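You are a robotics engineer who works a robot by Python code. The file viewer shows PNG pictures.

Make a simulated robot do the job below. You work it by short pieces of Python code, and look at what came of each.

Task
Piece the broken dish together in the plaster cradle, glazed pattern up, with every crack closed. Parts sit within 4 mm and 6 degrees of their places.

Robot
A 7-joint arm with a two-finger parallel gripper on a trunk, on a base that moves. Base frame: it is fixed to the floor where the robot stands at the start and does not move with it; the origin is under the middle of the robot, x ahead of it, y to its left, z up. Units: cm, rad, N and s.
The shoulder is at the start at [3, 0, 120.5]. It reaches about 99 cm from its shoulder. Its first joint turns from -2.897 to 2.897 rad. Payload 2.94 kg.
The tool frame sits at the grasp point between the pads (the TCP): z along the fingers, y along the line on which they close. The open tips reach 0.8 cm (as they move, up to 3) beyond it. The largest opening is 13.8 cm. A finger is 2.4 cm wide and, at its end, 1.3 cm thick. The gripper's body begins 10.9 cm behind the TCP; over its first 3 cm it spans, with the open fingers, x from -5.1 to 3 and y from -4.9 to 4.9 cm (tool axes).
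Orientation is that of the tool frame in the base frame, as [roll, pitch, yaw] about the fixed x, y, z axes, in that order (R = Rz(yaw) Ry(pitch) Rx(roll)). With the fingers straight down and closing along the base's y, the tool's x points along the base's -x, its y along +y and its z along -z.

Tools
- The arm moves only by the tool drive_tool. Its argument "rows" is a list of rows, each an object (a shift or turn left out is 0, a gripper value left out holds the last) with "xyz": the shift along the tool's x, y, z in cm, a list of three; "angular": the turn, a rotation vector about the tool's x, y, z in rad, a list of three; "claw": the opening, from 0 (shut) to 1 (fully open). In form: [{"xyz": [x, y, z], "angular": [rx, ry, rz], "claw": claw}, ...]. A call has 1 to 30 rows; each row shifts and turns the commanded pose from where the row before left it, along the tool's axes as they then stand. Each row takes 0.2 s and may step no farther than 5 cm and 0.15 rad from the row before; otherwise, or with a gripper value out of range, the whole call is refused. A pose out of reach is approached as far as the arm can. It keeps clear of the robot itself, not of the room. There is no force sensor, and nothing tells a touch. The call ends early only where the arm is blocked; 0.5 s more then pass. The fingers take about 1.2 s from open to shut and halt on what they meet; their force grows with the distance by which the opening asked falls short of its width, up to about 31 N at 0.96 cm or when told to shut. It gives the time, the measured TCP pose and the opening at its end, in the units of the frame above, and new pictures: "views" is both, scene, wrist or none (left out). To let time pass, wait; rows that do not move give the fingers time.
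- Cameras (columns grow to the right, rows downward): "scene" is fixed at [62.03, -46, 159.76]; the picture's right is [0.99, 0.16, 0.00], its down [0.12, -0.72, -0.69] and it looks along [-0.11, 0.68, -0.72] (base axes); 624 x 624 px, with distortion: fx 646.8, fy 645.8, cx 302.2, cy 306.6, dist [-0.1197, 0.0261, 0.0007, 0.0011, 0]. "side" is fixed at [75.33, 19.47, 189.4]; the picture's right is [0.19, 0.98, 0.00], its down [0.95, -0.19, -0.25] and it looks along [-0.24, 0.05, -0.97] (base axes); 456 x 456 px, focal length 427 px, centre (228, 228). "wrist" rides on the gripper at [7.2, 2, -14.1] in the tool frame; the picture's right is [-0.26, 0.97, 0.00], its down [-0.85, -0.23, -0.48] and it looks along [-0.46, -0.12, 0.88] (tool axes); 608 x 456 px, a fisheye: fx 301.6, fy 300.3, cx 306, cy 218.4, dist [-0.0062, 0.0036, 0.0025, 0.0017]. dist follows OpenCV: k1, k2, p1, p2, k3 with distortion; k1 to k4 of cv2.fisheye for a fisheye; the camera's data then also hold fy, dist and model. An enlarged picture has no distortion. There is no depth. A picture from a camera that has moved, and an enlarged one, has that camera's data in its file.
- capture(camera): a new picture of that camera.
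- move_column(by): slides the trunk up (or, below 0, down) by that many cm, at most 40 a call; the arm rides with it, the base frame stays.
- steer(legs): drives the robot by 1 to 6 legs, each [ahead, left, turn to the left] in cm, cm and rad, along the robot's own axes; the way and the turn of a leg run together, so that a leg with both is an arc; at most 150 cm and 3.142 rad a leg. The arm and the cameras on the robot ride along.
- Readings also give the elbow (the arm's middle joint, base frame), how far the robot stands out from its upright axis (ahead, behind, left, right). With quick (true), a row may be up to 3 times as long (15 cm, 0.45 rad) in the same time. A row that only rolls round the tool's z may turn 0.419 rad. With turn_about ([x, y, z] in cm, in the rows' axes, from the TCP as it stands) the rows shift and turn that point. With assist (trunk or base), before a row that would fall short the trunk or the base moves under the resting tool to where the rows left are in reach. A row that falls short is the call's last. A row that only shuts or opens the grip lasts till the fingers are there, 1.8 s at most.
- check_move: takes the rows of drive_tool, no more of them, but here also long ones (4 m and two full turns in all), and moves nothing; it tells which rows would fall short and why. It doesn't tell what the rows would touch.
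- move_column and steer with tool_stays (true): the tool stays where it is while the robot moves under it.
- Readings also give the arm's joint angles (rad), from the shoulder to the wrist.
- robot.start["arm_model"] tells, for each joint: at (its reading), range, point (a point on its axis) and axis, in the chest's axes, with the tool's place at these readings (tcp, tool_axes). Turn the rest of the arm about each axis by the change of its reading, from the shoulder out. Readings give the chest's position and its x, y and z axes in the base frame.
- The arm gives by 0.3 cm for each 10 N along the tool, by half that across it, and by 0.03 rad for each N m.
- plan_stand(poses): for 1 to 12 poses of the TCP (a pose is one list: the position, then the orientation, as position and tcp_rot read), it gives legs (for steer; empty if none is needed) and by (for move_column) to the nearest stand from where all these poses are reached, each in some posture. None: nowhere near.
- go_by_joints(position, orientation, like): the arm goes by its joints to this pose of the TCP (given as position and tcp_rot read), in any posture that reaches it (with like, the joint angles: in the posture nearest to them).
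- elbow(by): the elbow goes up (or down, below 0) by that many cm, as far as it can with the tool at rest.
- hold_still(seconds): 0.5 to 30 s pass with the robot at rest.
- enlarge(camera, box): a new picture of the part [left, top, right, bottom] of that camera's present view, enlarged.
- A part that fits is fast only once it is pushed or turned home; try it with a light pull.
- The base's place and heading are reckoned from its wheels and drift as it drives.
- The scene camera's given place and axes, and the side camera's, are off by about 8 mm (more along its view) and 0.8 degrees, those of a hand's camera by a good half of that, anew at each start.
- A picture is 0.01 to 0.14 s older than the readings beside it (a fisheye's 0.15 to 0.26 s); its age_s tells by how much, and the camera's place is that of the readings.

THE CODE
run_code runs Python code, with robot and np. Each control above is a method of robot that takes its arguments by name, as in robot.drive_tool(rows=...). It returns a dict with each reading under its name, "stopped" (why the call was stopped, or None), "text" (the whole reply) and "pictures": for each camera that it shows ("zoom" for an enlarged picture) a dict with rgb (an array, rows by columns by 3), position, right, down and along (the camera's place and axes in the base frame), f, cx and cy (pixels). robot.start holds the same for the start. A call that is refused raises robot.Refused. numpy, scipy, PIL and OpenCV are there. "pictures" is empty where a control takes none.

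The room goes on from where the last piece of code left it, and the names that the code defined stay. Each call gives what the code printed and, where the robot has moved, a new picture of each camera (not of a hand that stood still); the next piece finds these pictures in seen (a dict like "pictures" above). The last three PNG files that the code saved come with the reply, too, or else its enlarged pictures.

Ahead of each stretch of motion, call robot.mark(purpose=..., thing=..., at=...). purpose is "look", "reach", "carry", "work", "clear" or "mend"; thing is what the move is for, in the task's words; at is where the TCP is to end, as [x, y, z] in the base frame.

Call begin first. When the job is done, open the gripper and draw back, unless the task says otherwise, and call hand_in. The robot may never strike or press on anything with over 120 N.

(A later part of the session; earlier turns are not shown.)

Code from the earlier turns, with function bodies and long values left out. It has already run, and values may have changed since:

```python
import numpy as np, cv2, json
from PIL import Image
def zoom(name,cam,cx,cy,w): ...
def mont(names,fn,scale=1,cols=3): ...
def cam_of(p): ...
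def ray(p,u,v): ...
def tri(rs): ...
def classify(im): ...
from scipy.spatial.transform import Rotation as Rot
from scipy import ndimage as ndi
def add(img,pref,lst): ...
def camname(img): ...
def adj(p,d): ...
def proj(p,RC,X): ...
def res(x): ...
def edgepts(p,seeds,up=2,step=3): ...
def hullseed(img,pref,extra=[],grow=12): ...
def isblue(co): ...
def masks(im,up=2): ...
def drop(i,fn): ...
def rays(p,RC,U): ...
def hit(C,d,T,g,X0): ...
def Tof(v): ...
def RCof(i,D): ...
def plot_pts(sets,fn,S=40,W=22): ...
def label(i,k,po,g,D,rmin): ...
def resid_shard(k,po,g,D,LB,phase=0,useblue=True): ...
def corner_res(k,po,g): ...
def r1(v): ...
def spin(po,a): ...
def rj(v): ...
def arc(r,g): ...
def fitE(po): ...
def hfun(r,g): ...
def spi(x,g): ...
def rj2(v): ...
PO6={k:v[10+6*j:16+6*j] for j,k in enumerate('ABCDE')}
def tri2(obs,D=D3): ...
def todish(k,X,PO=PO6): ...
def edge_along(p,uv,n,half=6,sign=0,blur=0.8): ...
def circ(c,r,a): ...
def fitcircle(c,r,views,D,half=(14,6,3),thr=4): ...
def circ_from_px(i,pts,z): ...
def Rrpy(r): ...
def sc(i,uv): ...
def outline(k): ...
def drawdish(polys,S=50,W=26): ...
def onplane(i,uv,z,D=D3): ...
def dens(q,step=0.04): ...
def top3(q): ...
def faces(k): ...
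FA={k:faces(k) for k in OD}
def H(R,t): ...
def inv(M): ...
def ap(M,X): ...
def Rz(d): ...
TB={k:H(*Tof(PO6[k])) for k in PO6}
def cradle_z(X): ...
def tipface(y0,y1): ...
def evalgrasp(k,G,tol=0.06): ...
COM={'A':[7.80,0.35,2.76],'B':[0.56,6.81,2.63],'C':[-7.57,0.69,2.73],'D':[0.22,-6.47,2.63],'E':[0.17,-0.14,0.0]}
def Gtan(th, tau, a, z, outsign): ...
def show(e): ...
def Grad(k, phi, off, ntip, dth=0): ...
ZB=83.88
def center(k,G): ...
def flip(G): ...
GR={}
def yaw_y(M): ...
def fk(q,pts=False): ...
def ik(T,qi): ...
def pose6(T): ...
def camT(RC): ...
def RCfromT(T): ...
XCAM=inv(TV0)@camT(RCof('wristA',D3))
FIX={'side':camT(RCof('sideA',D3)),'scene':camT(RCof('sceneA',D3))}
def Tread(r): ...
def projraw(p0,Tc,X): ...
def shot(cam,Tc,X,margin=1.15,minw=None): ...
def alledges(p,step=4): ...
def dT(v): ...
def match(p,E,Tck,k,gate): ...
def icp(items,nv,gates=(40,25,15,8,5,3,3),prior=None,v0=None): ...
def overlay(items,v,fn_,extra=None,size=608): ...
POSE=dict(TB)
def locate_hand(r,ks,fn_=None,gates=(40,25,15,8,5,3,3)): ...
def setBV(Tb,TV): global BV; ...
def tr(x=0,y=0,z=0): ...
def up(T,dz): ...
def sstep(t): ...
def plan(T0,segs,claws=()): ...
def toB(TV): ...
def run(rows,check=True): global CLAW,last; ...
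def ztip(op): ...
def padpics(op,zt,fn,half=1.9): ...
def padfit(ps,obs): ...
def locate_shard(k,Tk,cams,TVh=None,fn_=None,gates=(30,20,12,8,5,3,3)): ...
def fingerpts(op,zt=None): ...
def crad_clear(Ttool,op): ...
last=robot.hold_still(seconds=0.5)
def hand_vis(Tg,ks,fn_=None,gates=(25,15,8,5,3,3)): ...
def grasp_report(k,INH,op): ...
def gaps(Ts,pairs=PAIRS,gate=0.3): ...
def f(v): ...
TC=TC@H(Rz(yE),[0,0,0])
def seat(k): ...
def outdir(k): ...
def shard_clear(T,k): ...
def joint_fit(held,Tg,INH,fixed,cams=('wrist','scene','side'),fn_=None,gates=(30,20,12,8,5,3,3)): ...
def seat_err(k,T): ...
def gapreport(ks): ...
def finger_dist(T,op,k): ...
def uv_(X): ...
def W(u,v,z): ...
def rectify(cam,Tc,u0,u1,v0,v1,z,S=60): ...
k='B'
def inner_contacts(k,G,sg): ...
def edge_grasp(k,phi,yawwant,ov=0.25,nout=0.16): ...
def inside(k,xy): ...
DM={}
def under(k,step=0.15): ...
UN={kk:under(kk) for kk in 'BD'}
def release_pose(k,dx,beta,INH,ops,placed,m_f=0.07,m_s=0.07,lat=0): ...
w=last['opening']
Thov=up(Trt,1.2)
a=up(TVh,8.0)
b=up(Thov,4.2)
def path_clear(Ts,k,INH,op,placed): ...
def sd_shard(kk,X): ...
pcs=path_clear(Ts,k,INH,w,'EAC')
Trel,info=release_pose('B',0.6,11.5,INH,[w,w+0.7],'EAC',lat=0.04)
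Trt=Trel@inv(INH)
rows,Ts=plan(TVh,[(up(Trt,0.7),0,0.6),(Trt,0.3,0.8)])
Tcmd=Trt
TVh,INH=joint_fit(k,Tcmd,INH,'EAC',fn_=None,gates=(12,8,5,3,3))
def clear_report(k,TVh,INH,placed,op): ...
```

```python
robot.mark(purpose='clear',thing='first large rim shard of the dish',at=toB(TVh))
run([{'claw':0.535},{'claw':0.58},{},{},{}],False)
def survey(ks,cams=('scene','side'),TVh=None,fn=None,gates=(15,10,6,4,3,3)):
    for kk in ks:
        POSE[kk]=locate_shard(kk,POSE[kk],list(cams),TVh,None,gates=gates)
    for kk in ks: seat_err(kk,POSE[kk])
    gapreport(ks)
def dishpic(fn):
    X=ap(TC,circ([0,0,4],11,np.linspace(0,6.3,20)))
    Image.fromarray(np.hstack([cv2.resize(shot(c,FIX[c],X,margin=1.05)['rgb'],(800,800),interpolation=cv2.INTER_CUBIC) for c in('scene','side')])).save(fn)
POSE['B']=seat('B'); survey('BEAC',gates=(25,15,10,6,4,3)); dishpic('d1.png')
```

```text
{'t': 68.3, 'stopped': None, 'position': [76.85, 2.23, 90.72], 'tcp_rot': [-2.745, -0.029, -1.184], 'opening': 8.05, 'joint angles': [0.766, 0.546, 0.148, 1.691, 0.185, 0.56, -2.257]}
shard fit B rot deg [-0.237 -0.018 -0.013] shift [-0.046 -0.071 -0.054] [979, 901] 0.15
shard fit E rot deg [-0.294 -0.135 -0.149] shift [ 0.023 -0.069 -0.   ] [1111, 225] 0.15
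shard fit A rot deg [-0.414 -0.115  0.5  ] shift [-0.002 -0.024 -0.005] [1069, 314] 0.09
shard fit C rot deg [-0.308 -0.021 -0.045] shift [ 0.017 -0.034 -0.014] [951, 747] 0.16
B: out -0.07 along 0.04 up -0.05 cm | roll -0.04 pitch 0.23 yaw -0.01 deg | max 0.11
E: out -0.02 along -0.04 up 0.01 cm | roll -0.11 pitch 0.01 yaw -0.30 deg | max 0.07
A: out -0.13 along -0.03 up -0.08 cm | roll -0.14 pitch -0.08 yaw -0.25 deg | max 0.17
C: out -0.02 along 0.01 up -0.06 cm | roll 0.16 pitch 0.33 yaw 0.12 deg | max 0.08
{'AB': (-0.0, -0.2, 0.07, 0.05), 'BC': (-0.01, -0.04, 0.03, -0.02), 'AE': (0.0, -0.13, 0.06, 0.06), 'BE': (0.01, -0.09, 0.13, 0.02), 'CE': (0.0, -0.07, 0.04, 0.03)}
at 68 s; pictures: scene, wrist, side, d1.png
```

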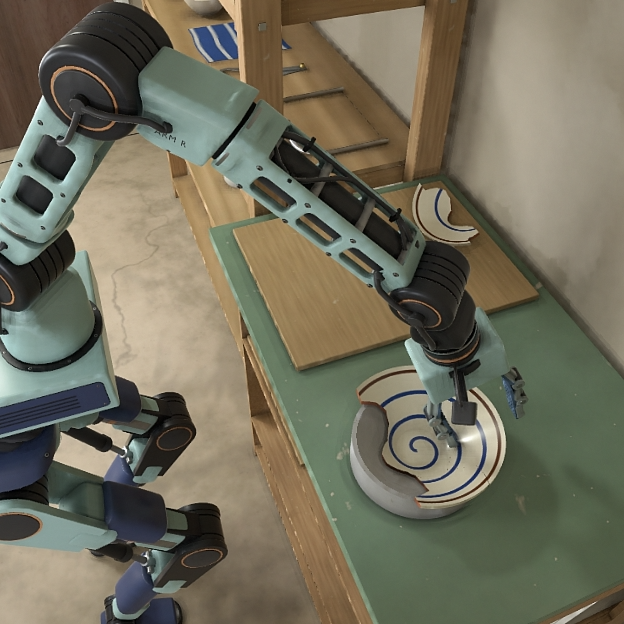

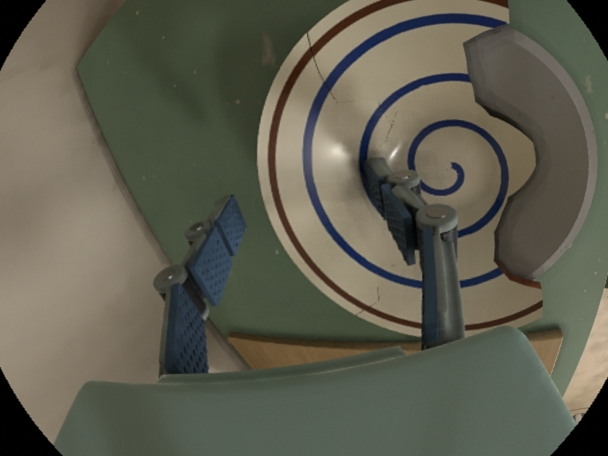

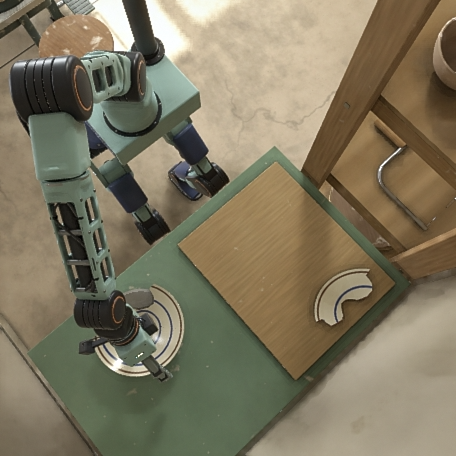

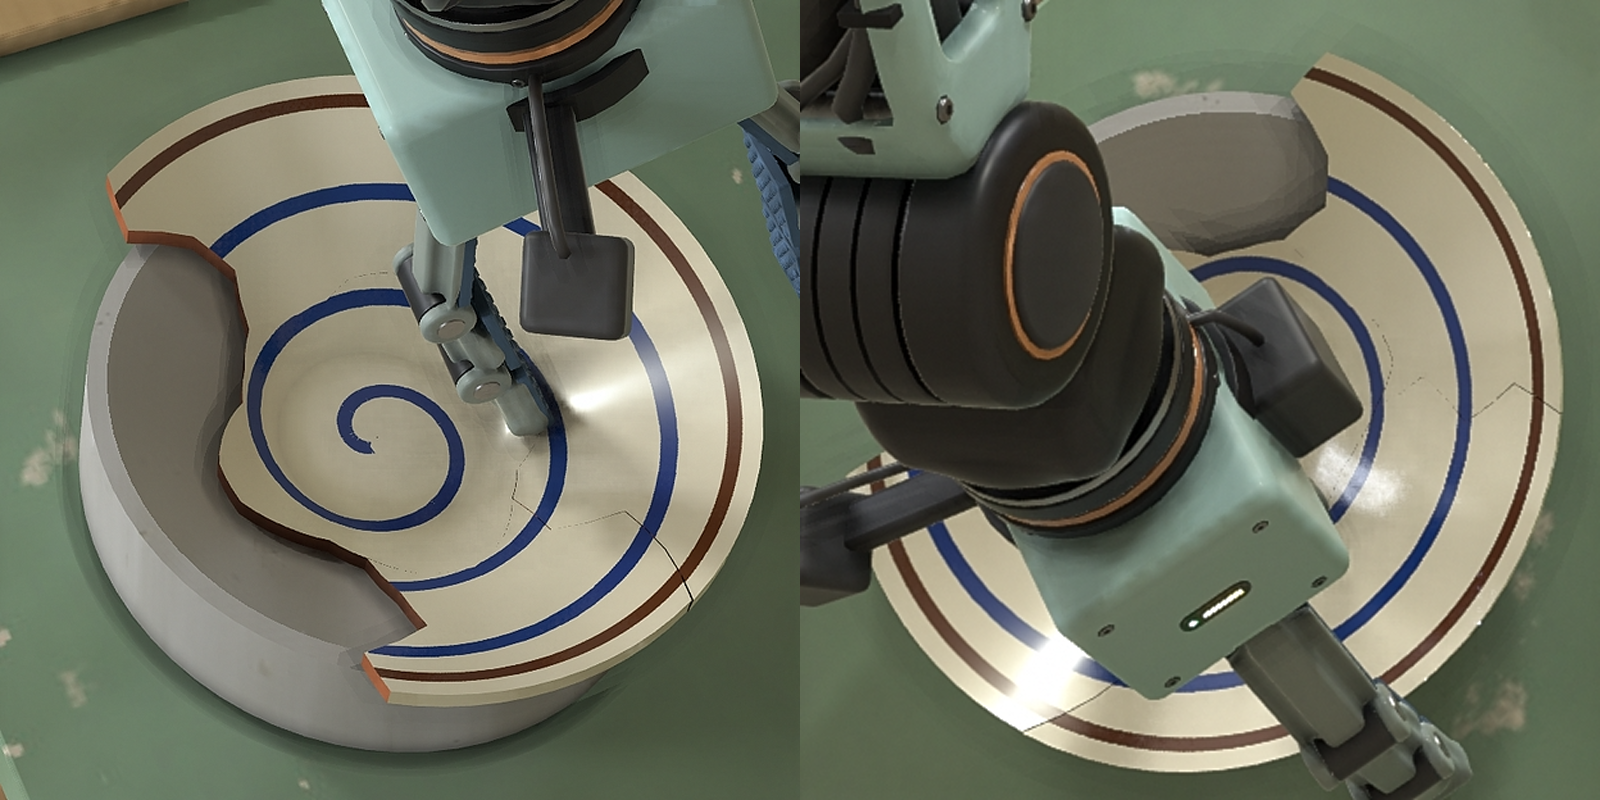

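```python
k='D'
G,w=center('D',Grad('D',-87,0.32,0.22)); G=flip(G) if abs((yaw_y(TB[k]@G)-211+180)%360-180)>90 else G
GR['D']=(G,w); print(w,show(evalgrasp(k,G)))
Tg=POSE[k]@G@tr(z=-ztip(w)); Tpre=Tg@tr(z=-2.2)
a=TVh@tr(z=-6.0); b=Tg@tr(z=-8.0)
rows,Ts=plan(TVh,[(a,0,1.0),(b,0.5,3.2),(Tpre,3.1,1.1)])
print([round(float(min(sd_shard(kk,ap(T,fingerpts(8.05)))[0].min() for kk in 'ABCE')),1) for T in Ts],[round(finger_dist(T,8.05,'D'),1) for T in Ts[-8:]])
robot.mark(purpose='clear',thing='first large rim shard of the dish',at=toB(Ts[3]))
robot.mark(purpose='reach',thing='last large rim shard of the dish',at=toB(Tg))
run(rows+[{},{}]); Tcmd=Tpre
TVh=hand_vis(Tcmd,'D','h6.png',gates=(40,25,15,8,5,3,3))
survey('BEAC'); dishpic('d2.png')
```

```text
6.464401990254407 {'w': 6.46, 'mid': 0.0, 'board': 0.22, 'crad': 0.12, 'hx': [-1.2, 0.86], 'lx': [-1.17, 1.19], 'hz': [-0.39, -0.26], 'lz': [-0.12, -0.02], 'com': [-0.44, -1.18, -0.81]}
21 rows, max step 4.45 cm 0.041 rad
[0.7, 1.7, 3.1, 4.3, 4.6, 3.7, 2.2, 1.9, 4.2, 7.9, 11.8, 14.8, 17.6, 20.0, 22.1, 23.8, 25.0, 25.6, 25.6, 25.6, 25.6] [5.7, 5.9, 6.2, 6.0, 4.9, 3.5, 2.4, 1.9]
check: every row is in reach
{'t': 73.0, 'stopped': None, 'position': [71.15, 46.75, 89.48], 'tcp_rot': [-3.14, 0.008, -1.033], 'opening': 8.05, 'joint angles': [-0.084, 1.054, 0.12, 0.721, -0.098, 1.368, -1.447]}
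hand fit: rot [-0.148 -0.286  0.149] shift(tool) [-0.11  -0.067 -0.159] [1290] 0.08
shard fit B rot deg [-0.077 -0.024 -0.057] shift [ 0.005 -0.002  0.002] [1551, 1210] 0.13
shard fit E rot deg [-0.015  0.033 -0.044] shift [-0.003 -0.    -0.003] [1159, 716] 0.14
shard fit A rot deg [-0.014  0.005  0.01 ] shift [ 0.    -0.     0.001] [1061, 619] 0.09
shard fit C rot deg [ 0.012  0.021 -0.003] shift [-0. -0.  0.] [1286, 748] 0.16
B: out -0.08 along 0.04 up -0.05 cm | roll -0.07 pitch 0.31 yaw -0.07 deg | max 0.10
E: out -0.02 along -0.04 up 0.01 cm | roll -0.14 pitch 0.02 yaw -0.34 deg | max 0.08
A: out -0.13 along -0.03 up -0.08 cm | roll -0.15 pitch -0.07 yaw -0.24 deg | max 0.17
C: out -0.02 along 0.01 up -0.06 cm | roll 0.15 pitch 0.31 yaw 0.11 deg | max 0.08
{'AB': (-0.01, -0.21, 0.06, 0.06), 'BC': (-0.01, -0.04, 0.03, -0.02), 'AE': (0.0, -0.13, 0.07, 0.05), 'BE': (0.01, -0.1, 0.13, 0.01), 'CE': (0.0, -0.07, 0.04, 0.03)}
at 73 s; pictures: scene, wrist, side, h6.png, d2.png
```

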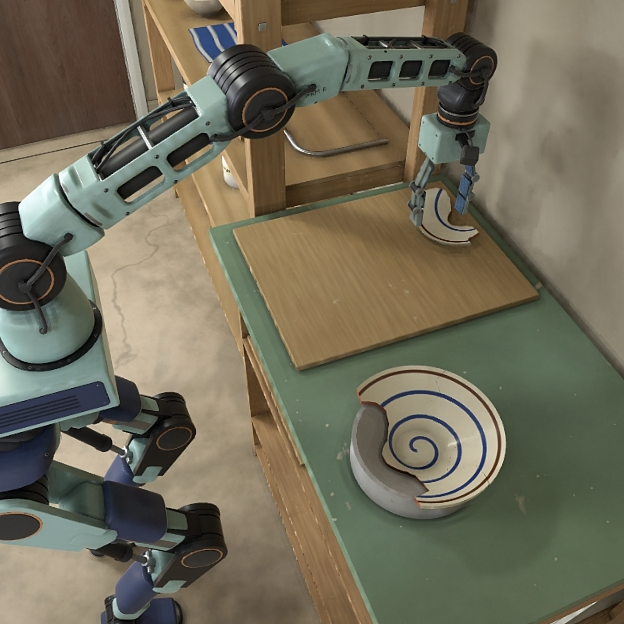

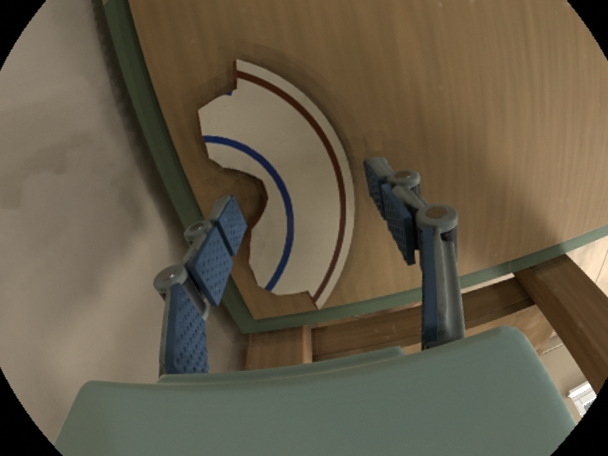

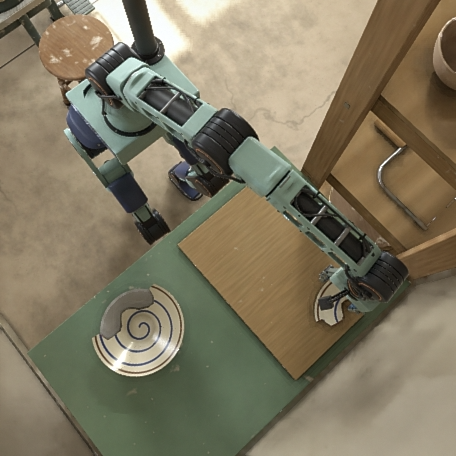

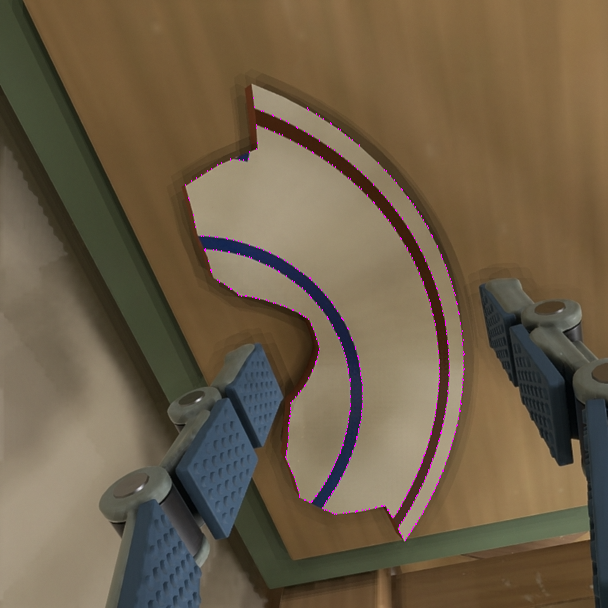

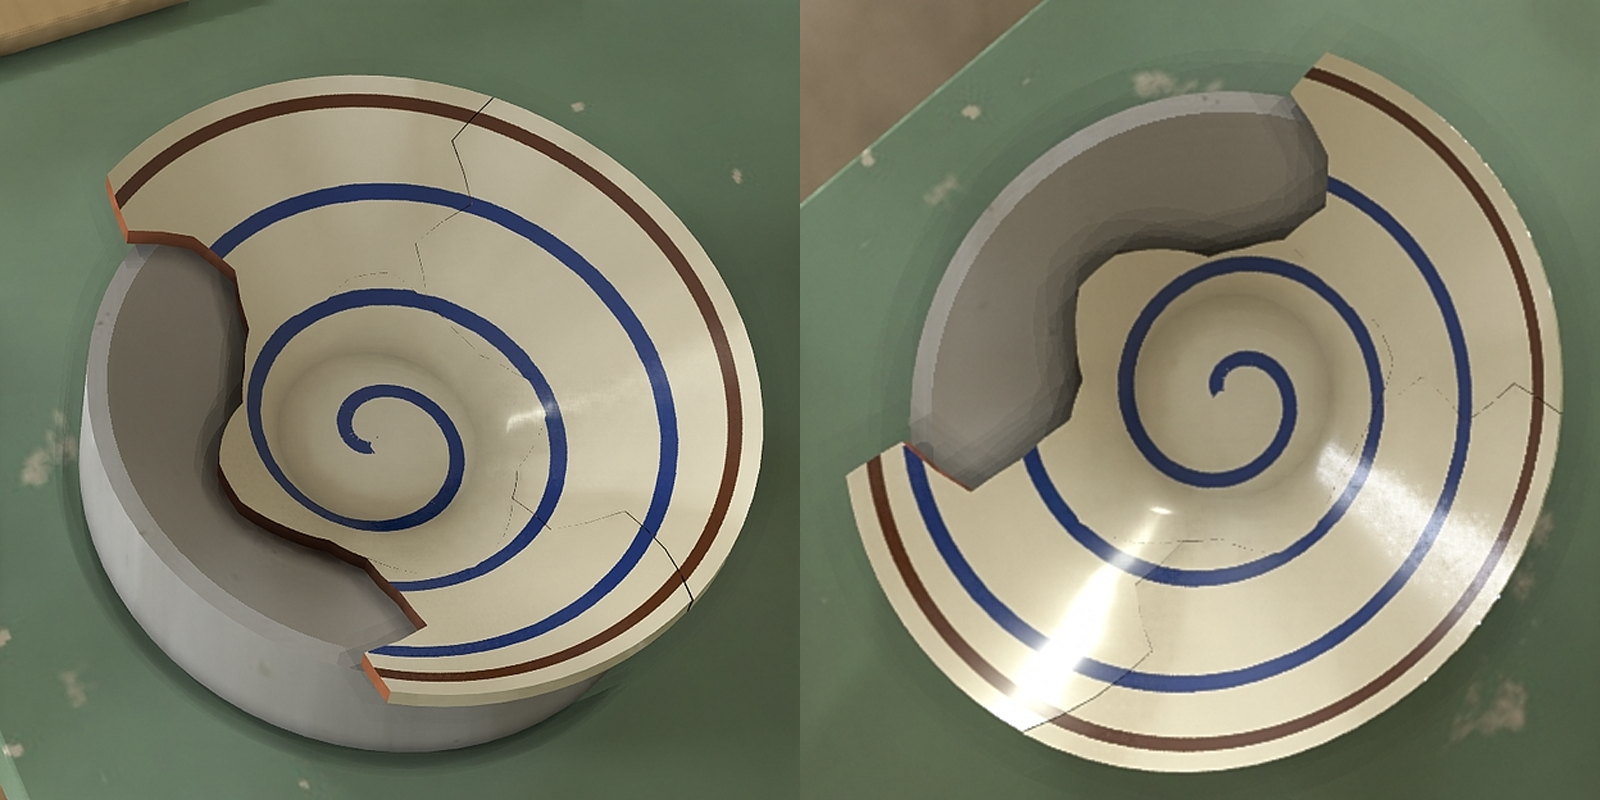

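```python
setBV(Tread(last),TVh)
rows,Ts=plan(TVh,[(Tg@tr(z=0.02),0,1.0)],[(0.535,0.4,0.6)])
rows+=[{'claw':(w-0.28)/13.8},{},{}]
robot.mark(purpose='reach',thing='last large rim shard of the dish',at=toB(Tg))
run(rows,False); Tcmd=Tg
TVh,INH=joint_fit(k,Tcmd,inv(Tcmd)@POSE[k],'',fn_='dd1.png',gates=(20,12,8,5,3,3)); grasp_report(k,INH,last['opening'])
print('tips above board',(ap(TVh,fingerpts(last['opening']))[:,2]-ZB).min(),'lowest',ap(TVh@INH,FA[k])[:,2].min())
w=last['opening']
# end of the slide: inner pad 0.4 cm beyond the board's right edge
Re=Rz(119.85-yaw_y(TVh))@TVh[:3,:3]; Tend=H(Re,W(80,-16.08+w/2,TVh[2,3]+0.04))
Tmid=H(Re,W(80,uv_(TVh[:3,3])[0,1]-6,TVh[2,3]+0.02))
Tm0=H(TVh[:3,:3],Tmid[:3,3]); Tm1=H(Re,Tmid[:3,3])
rows,Ts=plan(TVh,[(Tm0,0,2.0),(Tm1,0.1,3.4),(Tend,1.0,3.2)])
print([round(float(uv_(ap(T@INH,FA[k]))[:,0].max()),1) for T in Ts]); print([round(float(uv_(ap(T@INH,FA[k]))[:,1].max()),1) for T in Ts]); print(robot.check_move(rows=rows)['text'])
```

```text
5 rows, max step 0.74 cm 0.002 rad
{'t': 75.2, 'stopped': None, 'position': [71.21, 46.71, 87.21], 'tcp_rot': [-3.137, 0.0, -1.026], 'opening': 6.47, 'joint angles': [-0.084, 1.063, 0.117, 0.771, -0.106, 1.309, -1.447]}
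hand: rot [ 0.048  0.223 -0.212] shift [ 0.013  0.022 -0.019] | in hand: rot [-0.345  0.129 -0.777] shift [-0.002  0.002 -0.015] [1136, 964, 483] 0.08
{'w': 6.47, 'mid': -0.01, 'board': 0.19, 'crad': 0.18, 'hx': [-1.16, 0.93], 'lx': [-1.19, 1.2], 'hz': [-0.4, -0.28], 'lz': [-0.1, -0.01], 'com': [-0.44, -1.19, -0.8]}
tips above board 0.2309464173792719 lowest 83.83501065046254
21 rows, max step 1.37 cm 0.147 rad
[90.5, 90.3, 90.0, 89.7, 89.4, 89.2, 89.0, 88.8, 88.6, 88.6, 89.2, 89.5, 89.6, 89.7, 89.6, 89.5, 89.5, 89.5, 89.5, 89.5, 89.5]
[14.9, 14.4, 13.7, 12.6, 11.4, 9.9, 8.0, 5.9, 3.8, 1.9, 0.1, -1.5, -3.1, -4.5, -5.8, -6.9, -7.8, -8.6, -9.1, -9.5, -9.6]
every row is in reach
at 75 s; pictures: scene, wrist, side, dd1.png
```

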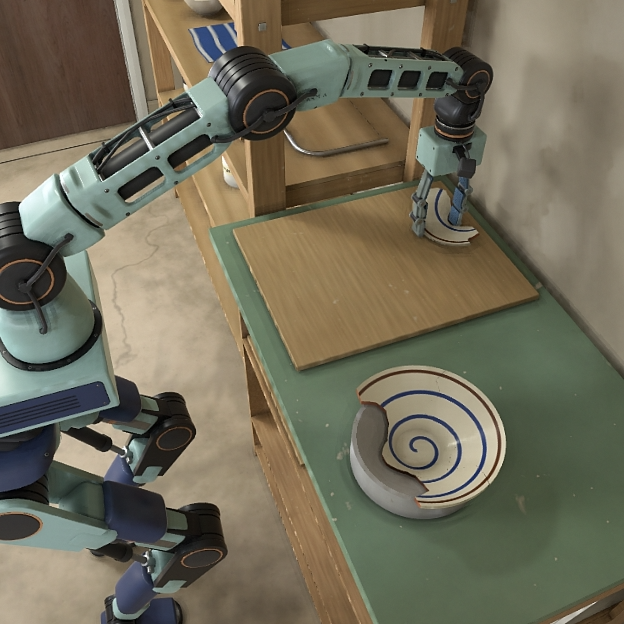

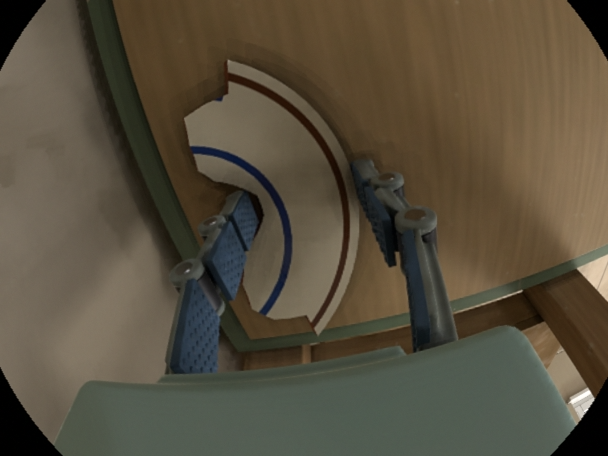

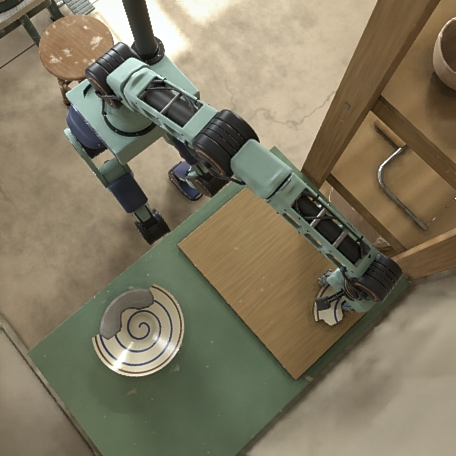

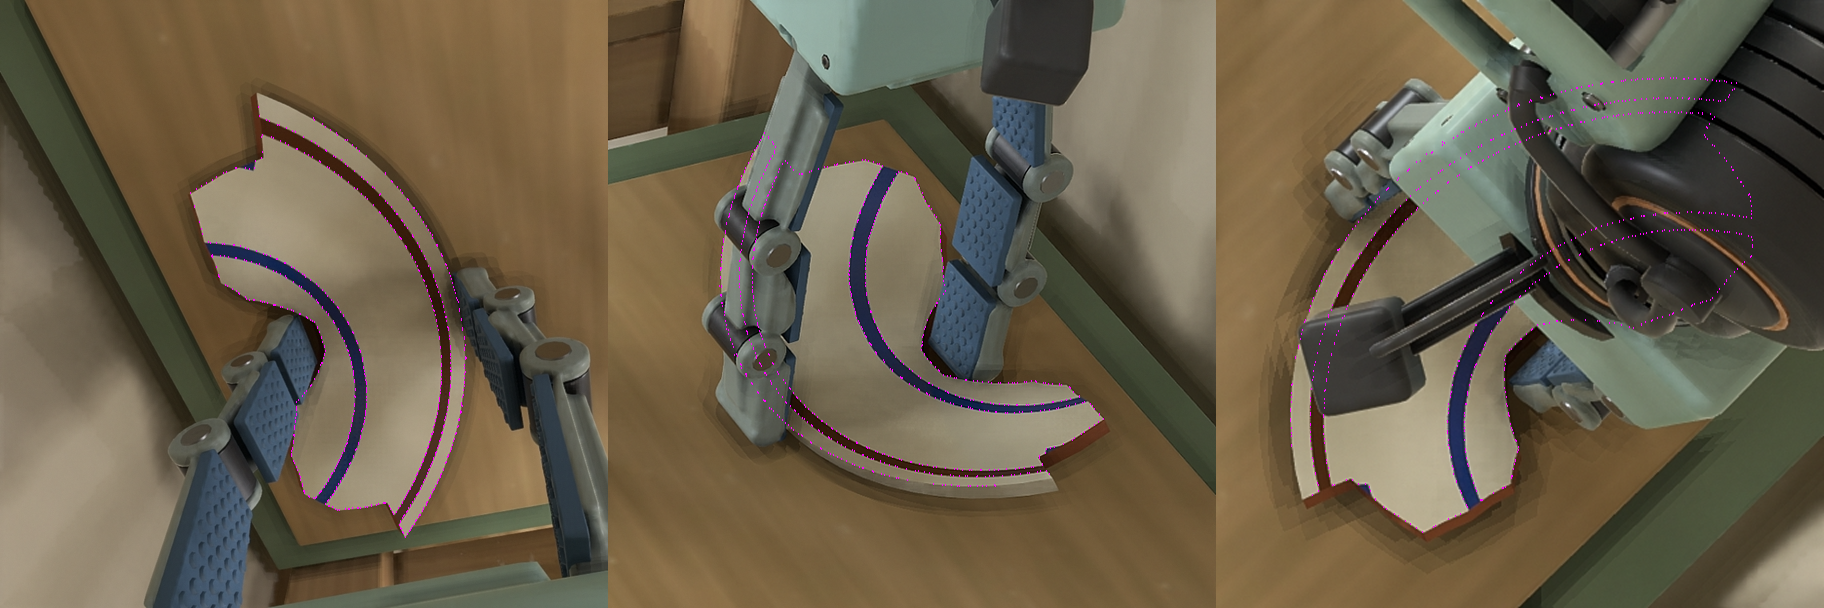

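```python
robot.mark(purpose='carry',thing='last large rim shard of the dish',at=toB(Tend))
run(rows+[{},{}],False); Tcmd=Tend
TVh,INH=joint_fit(k,Tcmd,INH,'',fn_='dd2.png',gates=(30,20,12,8,5,3,3)); POSE[k]=TVh@INH; TB[k]=POSE[k]
print('tips above board',(ap(TVh,fingerpts(last['opening']))[:,2]-ZB).min(),'lowest',ap(TVh@INH,FA[k])[:,2].min(),'tilt',np.degrees(np.arccos(POSE[k][2,2])),'com',uv_(ap(POSE[k],COM[k])))
G,w,sg=edge_grasp('D',-87,120); print(show(evalgrasp('D',G))); GR['D']=(G,w)
Gw=TB['D']@G; F=ap(Gw,[[1.2,sg*w/2,0],[-1.2,sg*w/2,0]]); print('inner pad',uv_(F),F[:,2]-ZB,yaw_y(Gw))
INHp=inv(G@tr(z=-ztip(w)))
for dx in(0.6,0.9):
    for beta in(8,11,13): print(dx,beta,release_pose('D',dx,beta,INHp,[w,w+0.7],'EAC')[1])
Image.fromarray(np.hstack([rectify('side',FIX['side'],66,72,-20,-10,ZB),rectify('scene',FIX['scene'],66,72,-20,-10,ZB),rectify('side',FIX['side'],47.5,53.5,-17,-7,ZB)])).save('be2.png')
```

```text
{'t': 79.9, 'stopped': None, 'position': [75.78, 28.28, 87.36], 'tcp_rot': [3.138, 0.002, -2.627], 'opening': 6.41, 'joint angles': [0.052, 0.892, -0.195, 1.108, 0.171, 1.155, -0.26]}
hand: rot [-0.12  -0.219 -0.008] shift [ 0.037  0.009 -0.119] | in hand: rot [-0.668  0.378 -0.21 ] shift [-0.005 -0.004 -0.064] [1191, 1128, 568] 0.1
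tips above board 0.3862860665134349 lowest 83.91010057756893 tilt 29.806703667359365 com [[ 80.412 -14.056]]
[-0.052  0.023  0.342  0.09 ] [ 0.  0. -0.  0.] -1.0
{'w': 6.61, 'mid': 0.0, 'board': -0.25, 'crad': -0.39, 'hx': [-1.16, 0.85], 'lx': [-1.19, 1.19], 'hz': [-0.62, -0.48], 'lz': [-0.33, -0.24], 'com': [-0.43, -1.09, -1.19]}
inner pad [[ 78.735 -16.189]
 [ 81.134 -16.21 ]] [-0.126 -0.18 ] 119.2693391918062
0.6 8 {'dz': np.float64(1.46), 'finger': 0.07, 'cradle': 0.52, 'com_r': 7.39, 'com_drop': 0.61, 'plan': [0.34, 0.01, 0.18], 'solid': [0.39, 0.38, 0.38]}
0.6 11 {'dz': np.float64(1.46), 'finger': 0.07, 'cradle': 0.33, 'com_r': 7.5, 'com_drop': 0.42, 'plan': [0.34, 0.03, 0.21], 'solid': [0.4, 0.36, 0.36]}
0.6 13 {'dz': np.float64(1.47), 'finger': 0.08, 'cradle': 0.21, 'com_r': 7.57, 'com_drop': 0.31, 'plan': [0.34, 0.04, 0.23], 'solid': [0.41, 0.36, 0.35]}
0.9 8 {'dz': np.float64(1.6), 'finger': 0.07, 'cradle': 0.54, 'com_r': 7.69, 'com_drop': 0.57, 'plan': [0.52, 0.05, 0.25], 'solid': [0.53, 0.45, 0.45]}
0.9 11 {'dz': np.float64(1.58), 'finger': 0.07, 'cradle': 0.34, 'com_r': 7.8, 'com_drop': 0.36, 'plan': [0.53, 0.08, 0.28], 'solid': [0.54, 0.42, 0.42]}
0.9 13 {'dz': np.float64(1.58), 'finger': 0.07, 'cradle': 0.23, 'com_r': 7.87, 'com_drop': 0.24, 'plan': [0.53, 0.1, 0.3], 'solid': [0.54, 0.42, 0.42]}
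at 80 s; pictures: scene, wrist, side, dd2.png, be2.png
```

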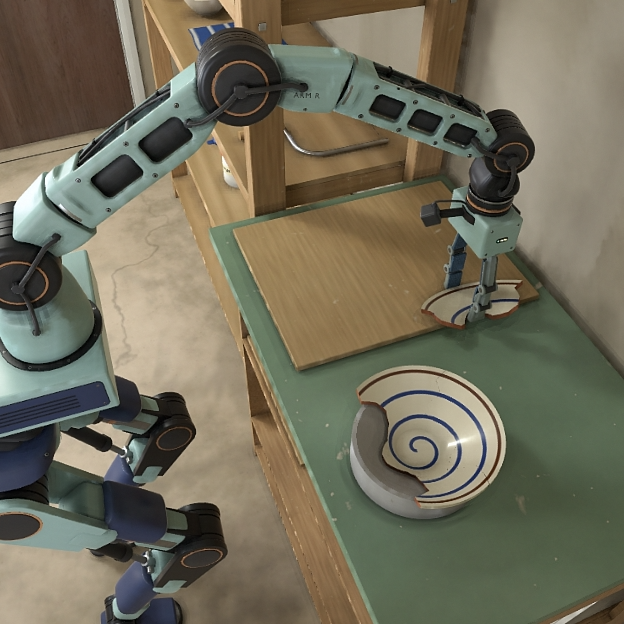

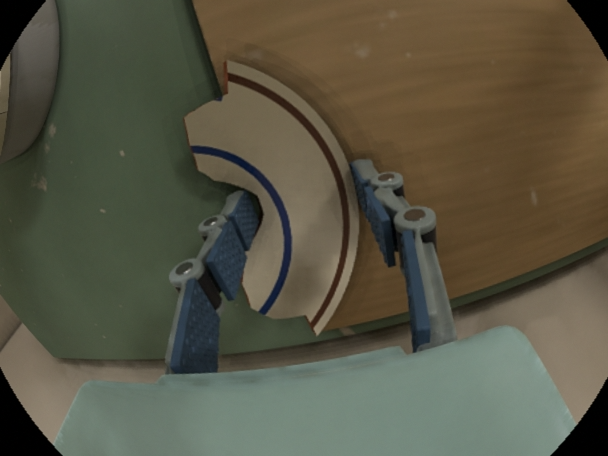

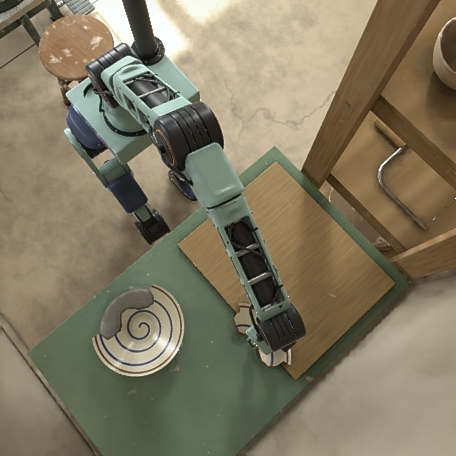

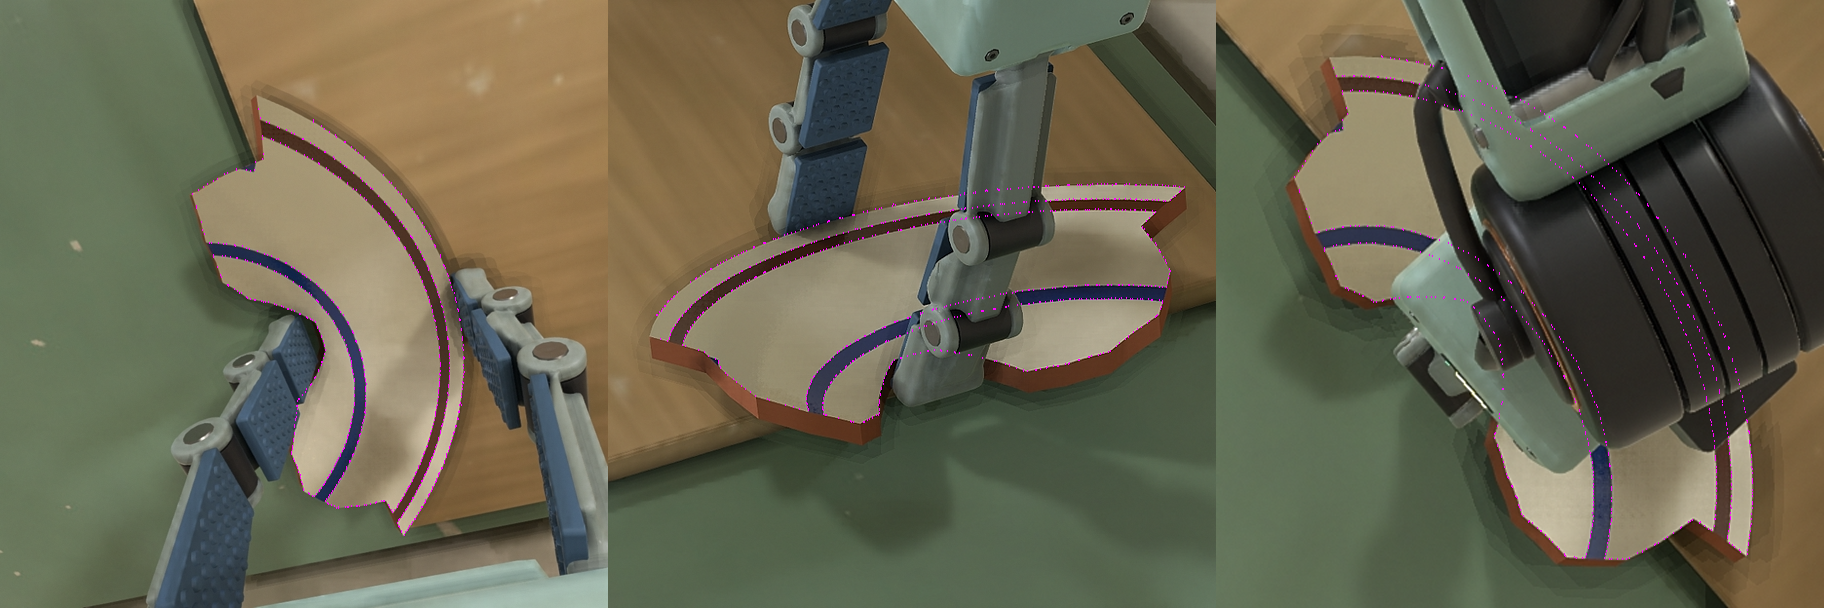

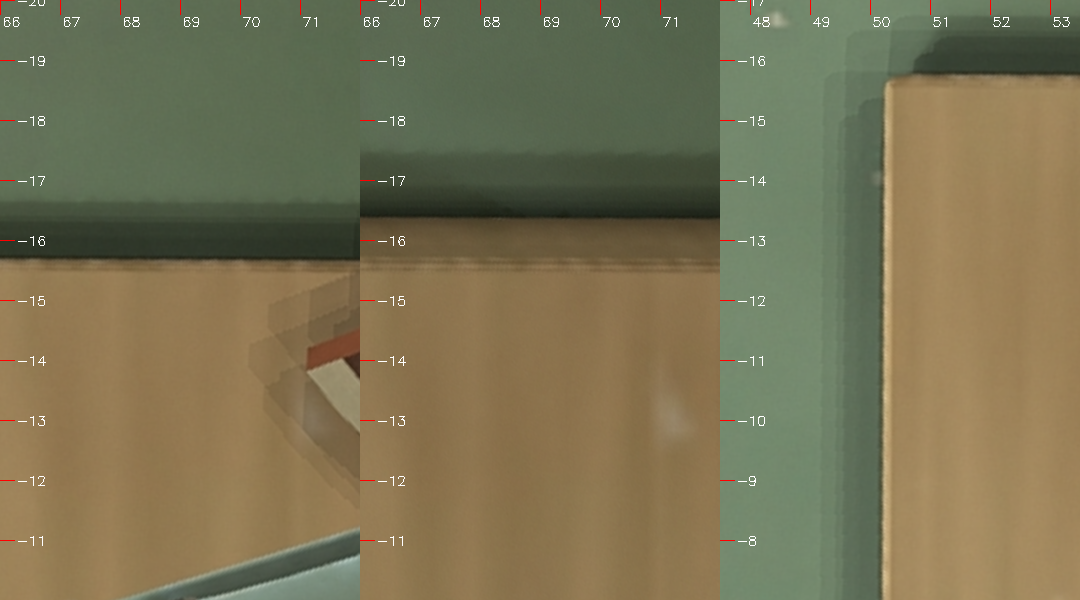

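```python
up0=Tof(PO6['D'])[0][2]; R=POSE[k][:3,:3]; n=R@up0; ax=np.cross(n,[0,0,1]); Rc=Rot.from_rotvec(ax).as_matrix()
c=ap(POSE[k],COM[k]); Ts_=tr(*c)@H(Rc,[0,0,0])@tr(*-c)@POSE[k]; Ts_=up(Ts_,83.838-ap(Ts_,FA[k])[:,2].min()); TB[k]=POSE[k]=Ts_
G,w,sg=edge_grasp('D',-87,120); print(show(evalgrasp('D',G))); GR['D']=(G,w)
Tg=TB[k]@G@tr(z=-ztip(w)+0.01)
rows,Ts=plan(TVh,[(Tg,0.3,0.9)],[(0.54,0,0.4)])
print([round(finger_dist(T,7.45,'D'),2) for T in Ts])
rows+=[{},{'claw':0.487},{'claw':0.42},{},{}]
robot.mark(purpose='reach',thing='last large rim shard of the dish',at=toB(Tg))
run(rows,False); Tcmd=Tg
TVh,INH=joint_fit(k,Tcmd,inv(Tcmd)@POSE[k],'',fn_='dd3.png',gates=(20,12,8,5,3,3)); grasp_report(k,INH,last['opening'])
print(inner_contacts(k,inv(INH)@tr(z=ztip(last['opening'])),sg))
```

```text
[-0.064  0.04   0.354  0.109] [ 0.  0. -0. -0.] -1.0
{'w': 6.62, 'mid': 0.0, 'board': -0.34, 'crad': -0.45, 'hx': [-1.17, 0.88], 'lx': [-1.19, 1.19], 'hz': [-0.42, -0.29], 'lz': [-0.33, -0.24], 'com': [-0.43, -1.07, -1.12]}
6 rows, max step 0.17 cm 0.025 rad
[0.4, 0.39, 0.35, 0.29, 0.31, 0.32]
{'t': 82.9, 'stopped': None, 'position': [75.99, 27.97, 86.74], 'tcp_rot': [3.073, -0.043, -2.632], 'opening': 6.65, 'joint angles': [0.105, 0.951, -0.168, 1.007, 0.206, 1.255, -0.283]}
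hand: rot [-0.17   0.295 -0.098] shift [ 0.035 -0.078  0.055] | in hand: rot [-0.016  1.976 -1.863] shift [0.031 0.074 0.119] [1191, 1130, 285] 0.1
{'w': 6.63, 'mid': 0.0, 'board': -0.53, 'crad': -0.63, 'hx': [-1.19, 0.93], 'lx': [-1.18, 1.17], 'hz': [-0.6, -0.4], 'lz': [-0.51, -0.32], 'com': [-0.39, -1.06, -1.26]}
[[-1.2   -3.322 -0.437]
 [ 1.2   -3.283 -0.319]]
at 83 s; pictures: scene, wrist, side, dd3.png
```

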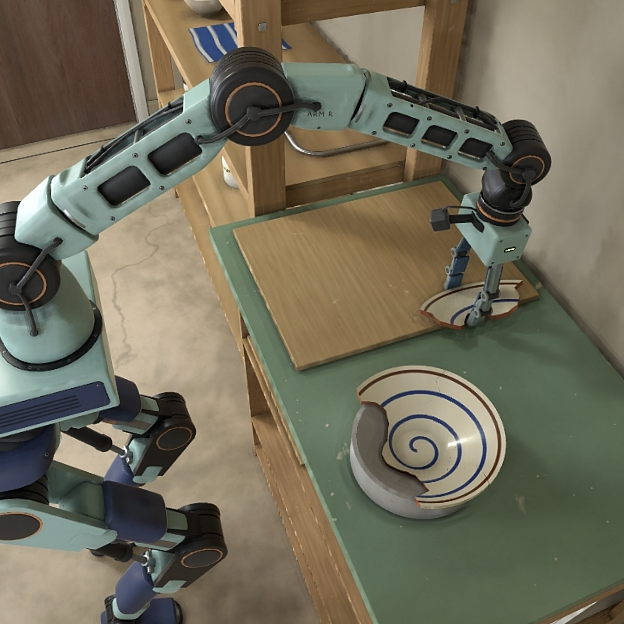

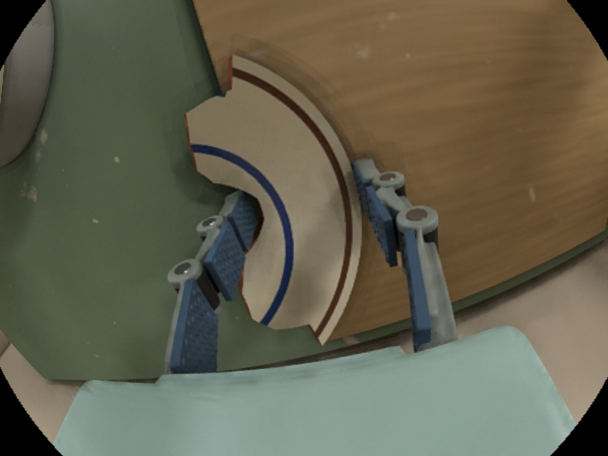

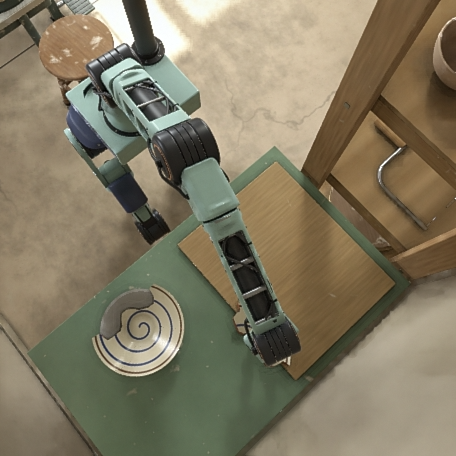

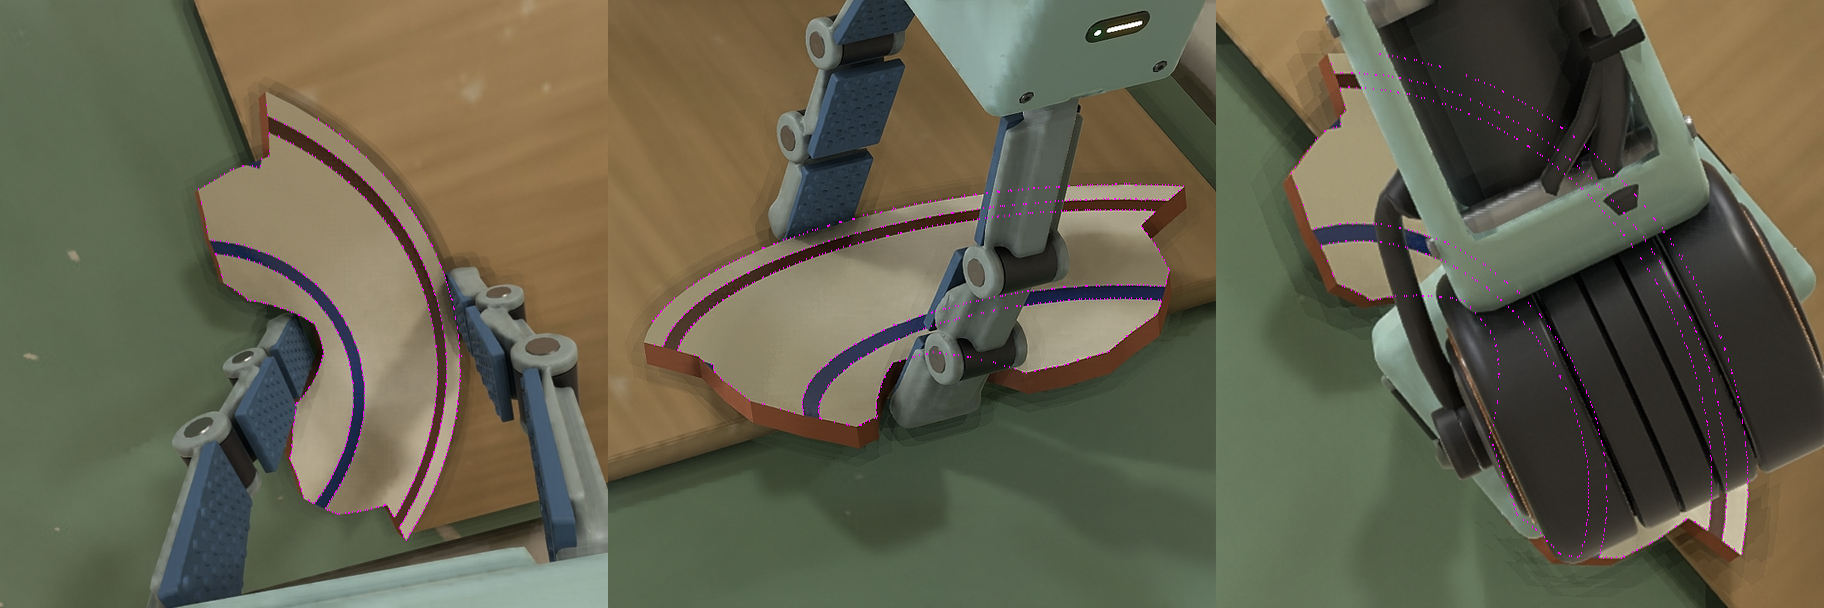

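```python
w=last['opening']
for dx,beta,lat in[(0.7,12,-0.09),(0.7,14,-0.09),(0.7,16,-0.09),(0.85,14,-0.1)]: print(dx,beta,release_pose('D',dx,beta,INH,[w,w+0.7],'EAC',lat=lat)[1])
Trel,info=release_pose('D',0.75,14.5,INH,[w,w+0.7],'EAC',lat=-0.09); print(info)
Trt=Trel@inv(INH); Thov=up(Trt,1.2)
a=up(TVh,9.5); b=up(Thov,4.0)
rows,Ts=plan(TVh,[(a,0,1.8),(b,0.6,3.8),(Thov,3.9,1.0)])
pcs=path_clear(Ts,k,INH,w,'EACB'); print(pcs); print(robot.check_move(rows=rows)['text'])
```

```text
0.7 12 {'dz': np.float64(1.74), 'finger': 0.08, 'cradle': 0.5, 'com_r': 7.64, 'com_drop': 0.58, 'plan': [0.35, 0.14, 0.16], 'solid': [0.54, 0.58, 0.5]}
0.7 14 {'dz': np.float64(1.72), 'finger': 0.07, 'cradle': 0.37, 'com_r': 7.7, 'com_drop': 0.43, 'plan': [0.35, 0.15, 0.18], 'solid': [0.55, 0.56, 0.47]}
0.7 16 {'dz': np.float64(1.71), 'finger': 0.08, 'cradle': 0.24, 'com_r': 7.77, 'com_drop': 0.3, 'plan': [0.36, 0.16, 0.2], 'solid': [0.54, 0.54, 0.46]}
0.85 14 {'dz': np.float64(1.75), 'finger': 0.07, 'cradle': 0.35, 'com_r': 7.85, 'com_drop': 0.37, 'plan': [0.42, 0.19, 0.21], 'solid': [0.59, 0.58, 0.49]}
{'dz': np.float64(1.72), 'finger': 0.08, 'cradle': 0.33, 'com_r': 7.77, 'com_drop': 0.37, 'plan': [0.38, 0.16, 0.2], 'solid': [0.56, 0.54, 0.47]}
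25 rows, max step 2.93 cm 0.136 rad
[8.6, 9.5, 9.8, 9.6, 9.1, 8.3, 6.8, 5.0, 4.4, 3.7, 3.2, 2.4, 2.2, 2.8, 3.3, 4.0, 4.2, 4.2, 4.1, 4.0, 3.4, 2.5, 1.6, 1.0, 0.9]
every row is in reach
at 83 s; pictures: scene, wrist, side
```

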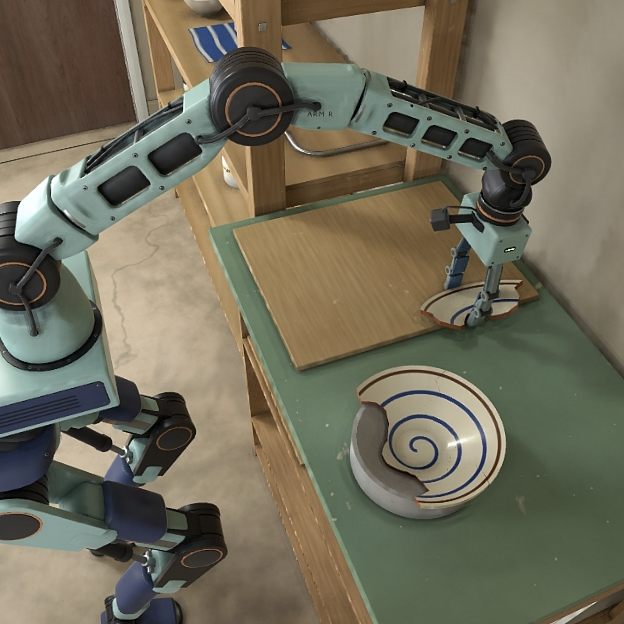

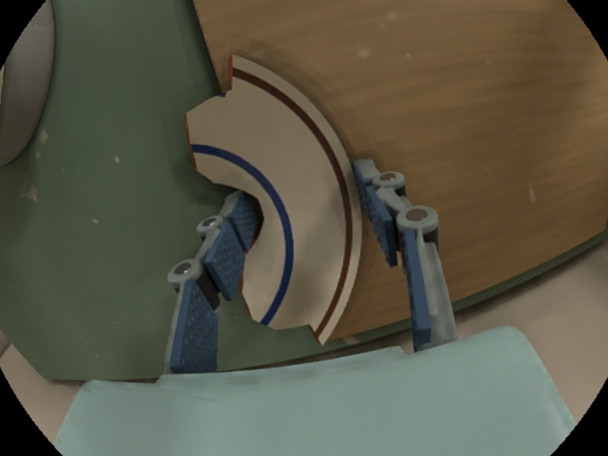

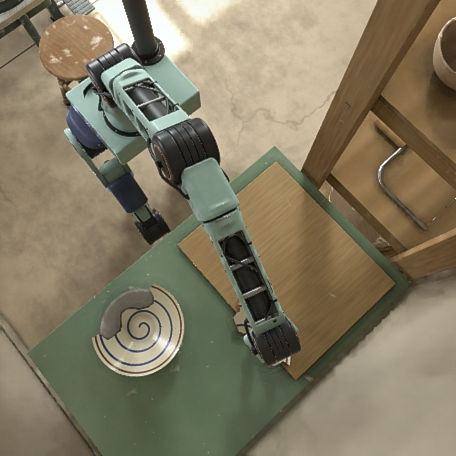

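```python
robot.mark(purpose='carry',thing='last large rim shard of the dish',at=toB(Trt))
run(rows+[{},{}],False); Tcmd=Thov
TVh,INH=joint_fit(k,Tcmd,INH,'EAC',fn_='dd4.png'); seat_err(k,TVh@INH)
print(inner_contacts(k,inv(INH)@tr(z=ztip(last['opening'])),sg))
```

```text
{'t': 88.4, 'stopped': None, 'position': [62.55, -4.91, 91.77], 'tcp_rot': [2.793, -0.078, -0.992], 'opening': 6.65, 'joint angles': [0.572, 0.567, -0.03, 1.592, -0.276, 1.227, -2.108]}
hand: rot [-0.071  0.123  0.209] shift [-0.092  0.127  0.253] | in hand: rot [ 0.029 -0.051  0.002] shift [0.003 0.012 0.01 ] [1059, 734, 1213, 606, 1232, 383] 0.11
D: out 1.50 along -0.15 up 2.16 cm | roll 0.26 pitch 14.48 yaw -0.14 deg | max 3.55
[[-1.2   -3.331 -0.453]
 [ 1.2   -3.281 -0.335]]
at 88 s; pictures: scene, wrist, side, dd4.png
```

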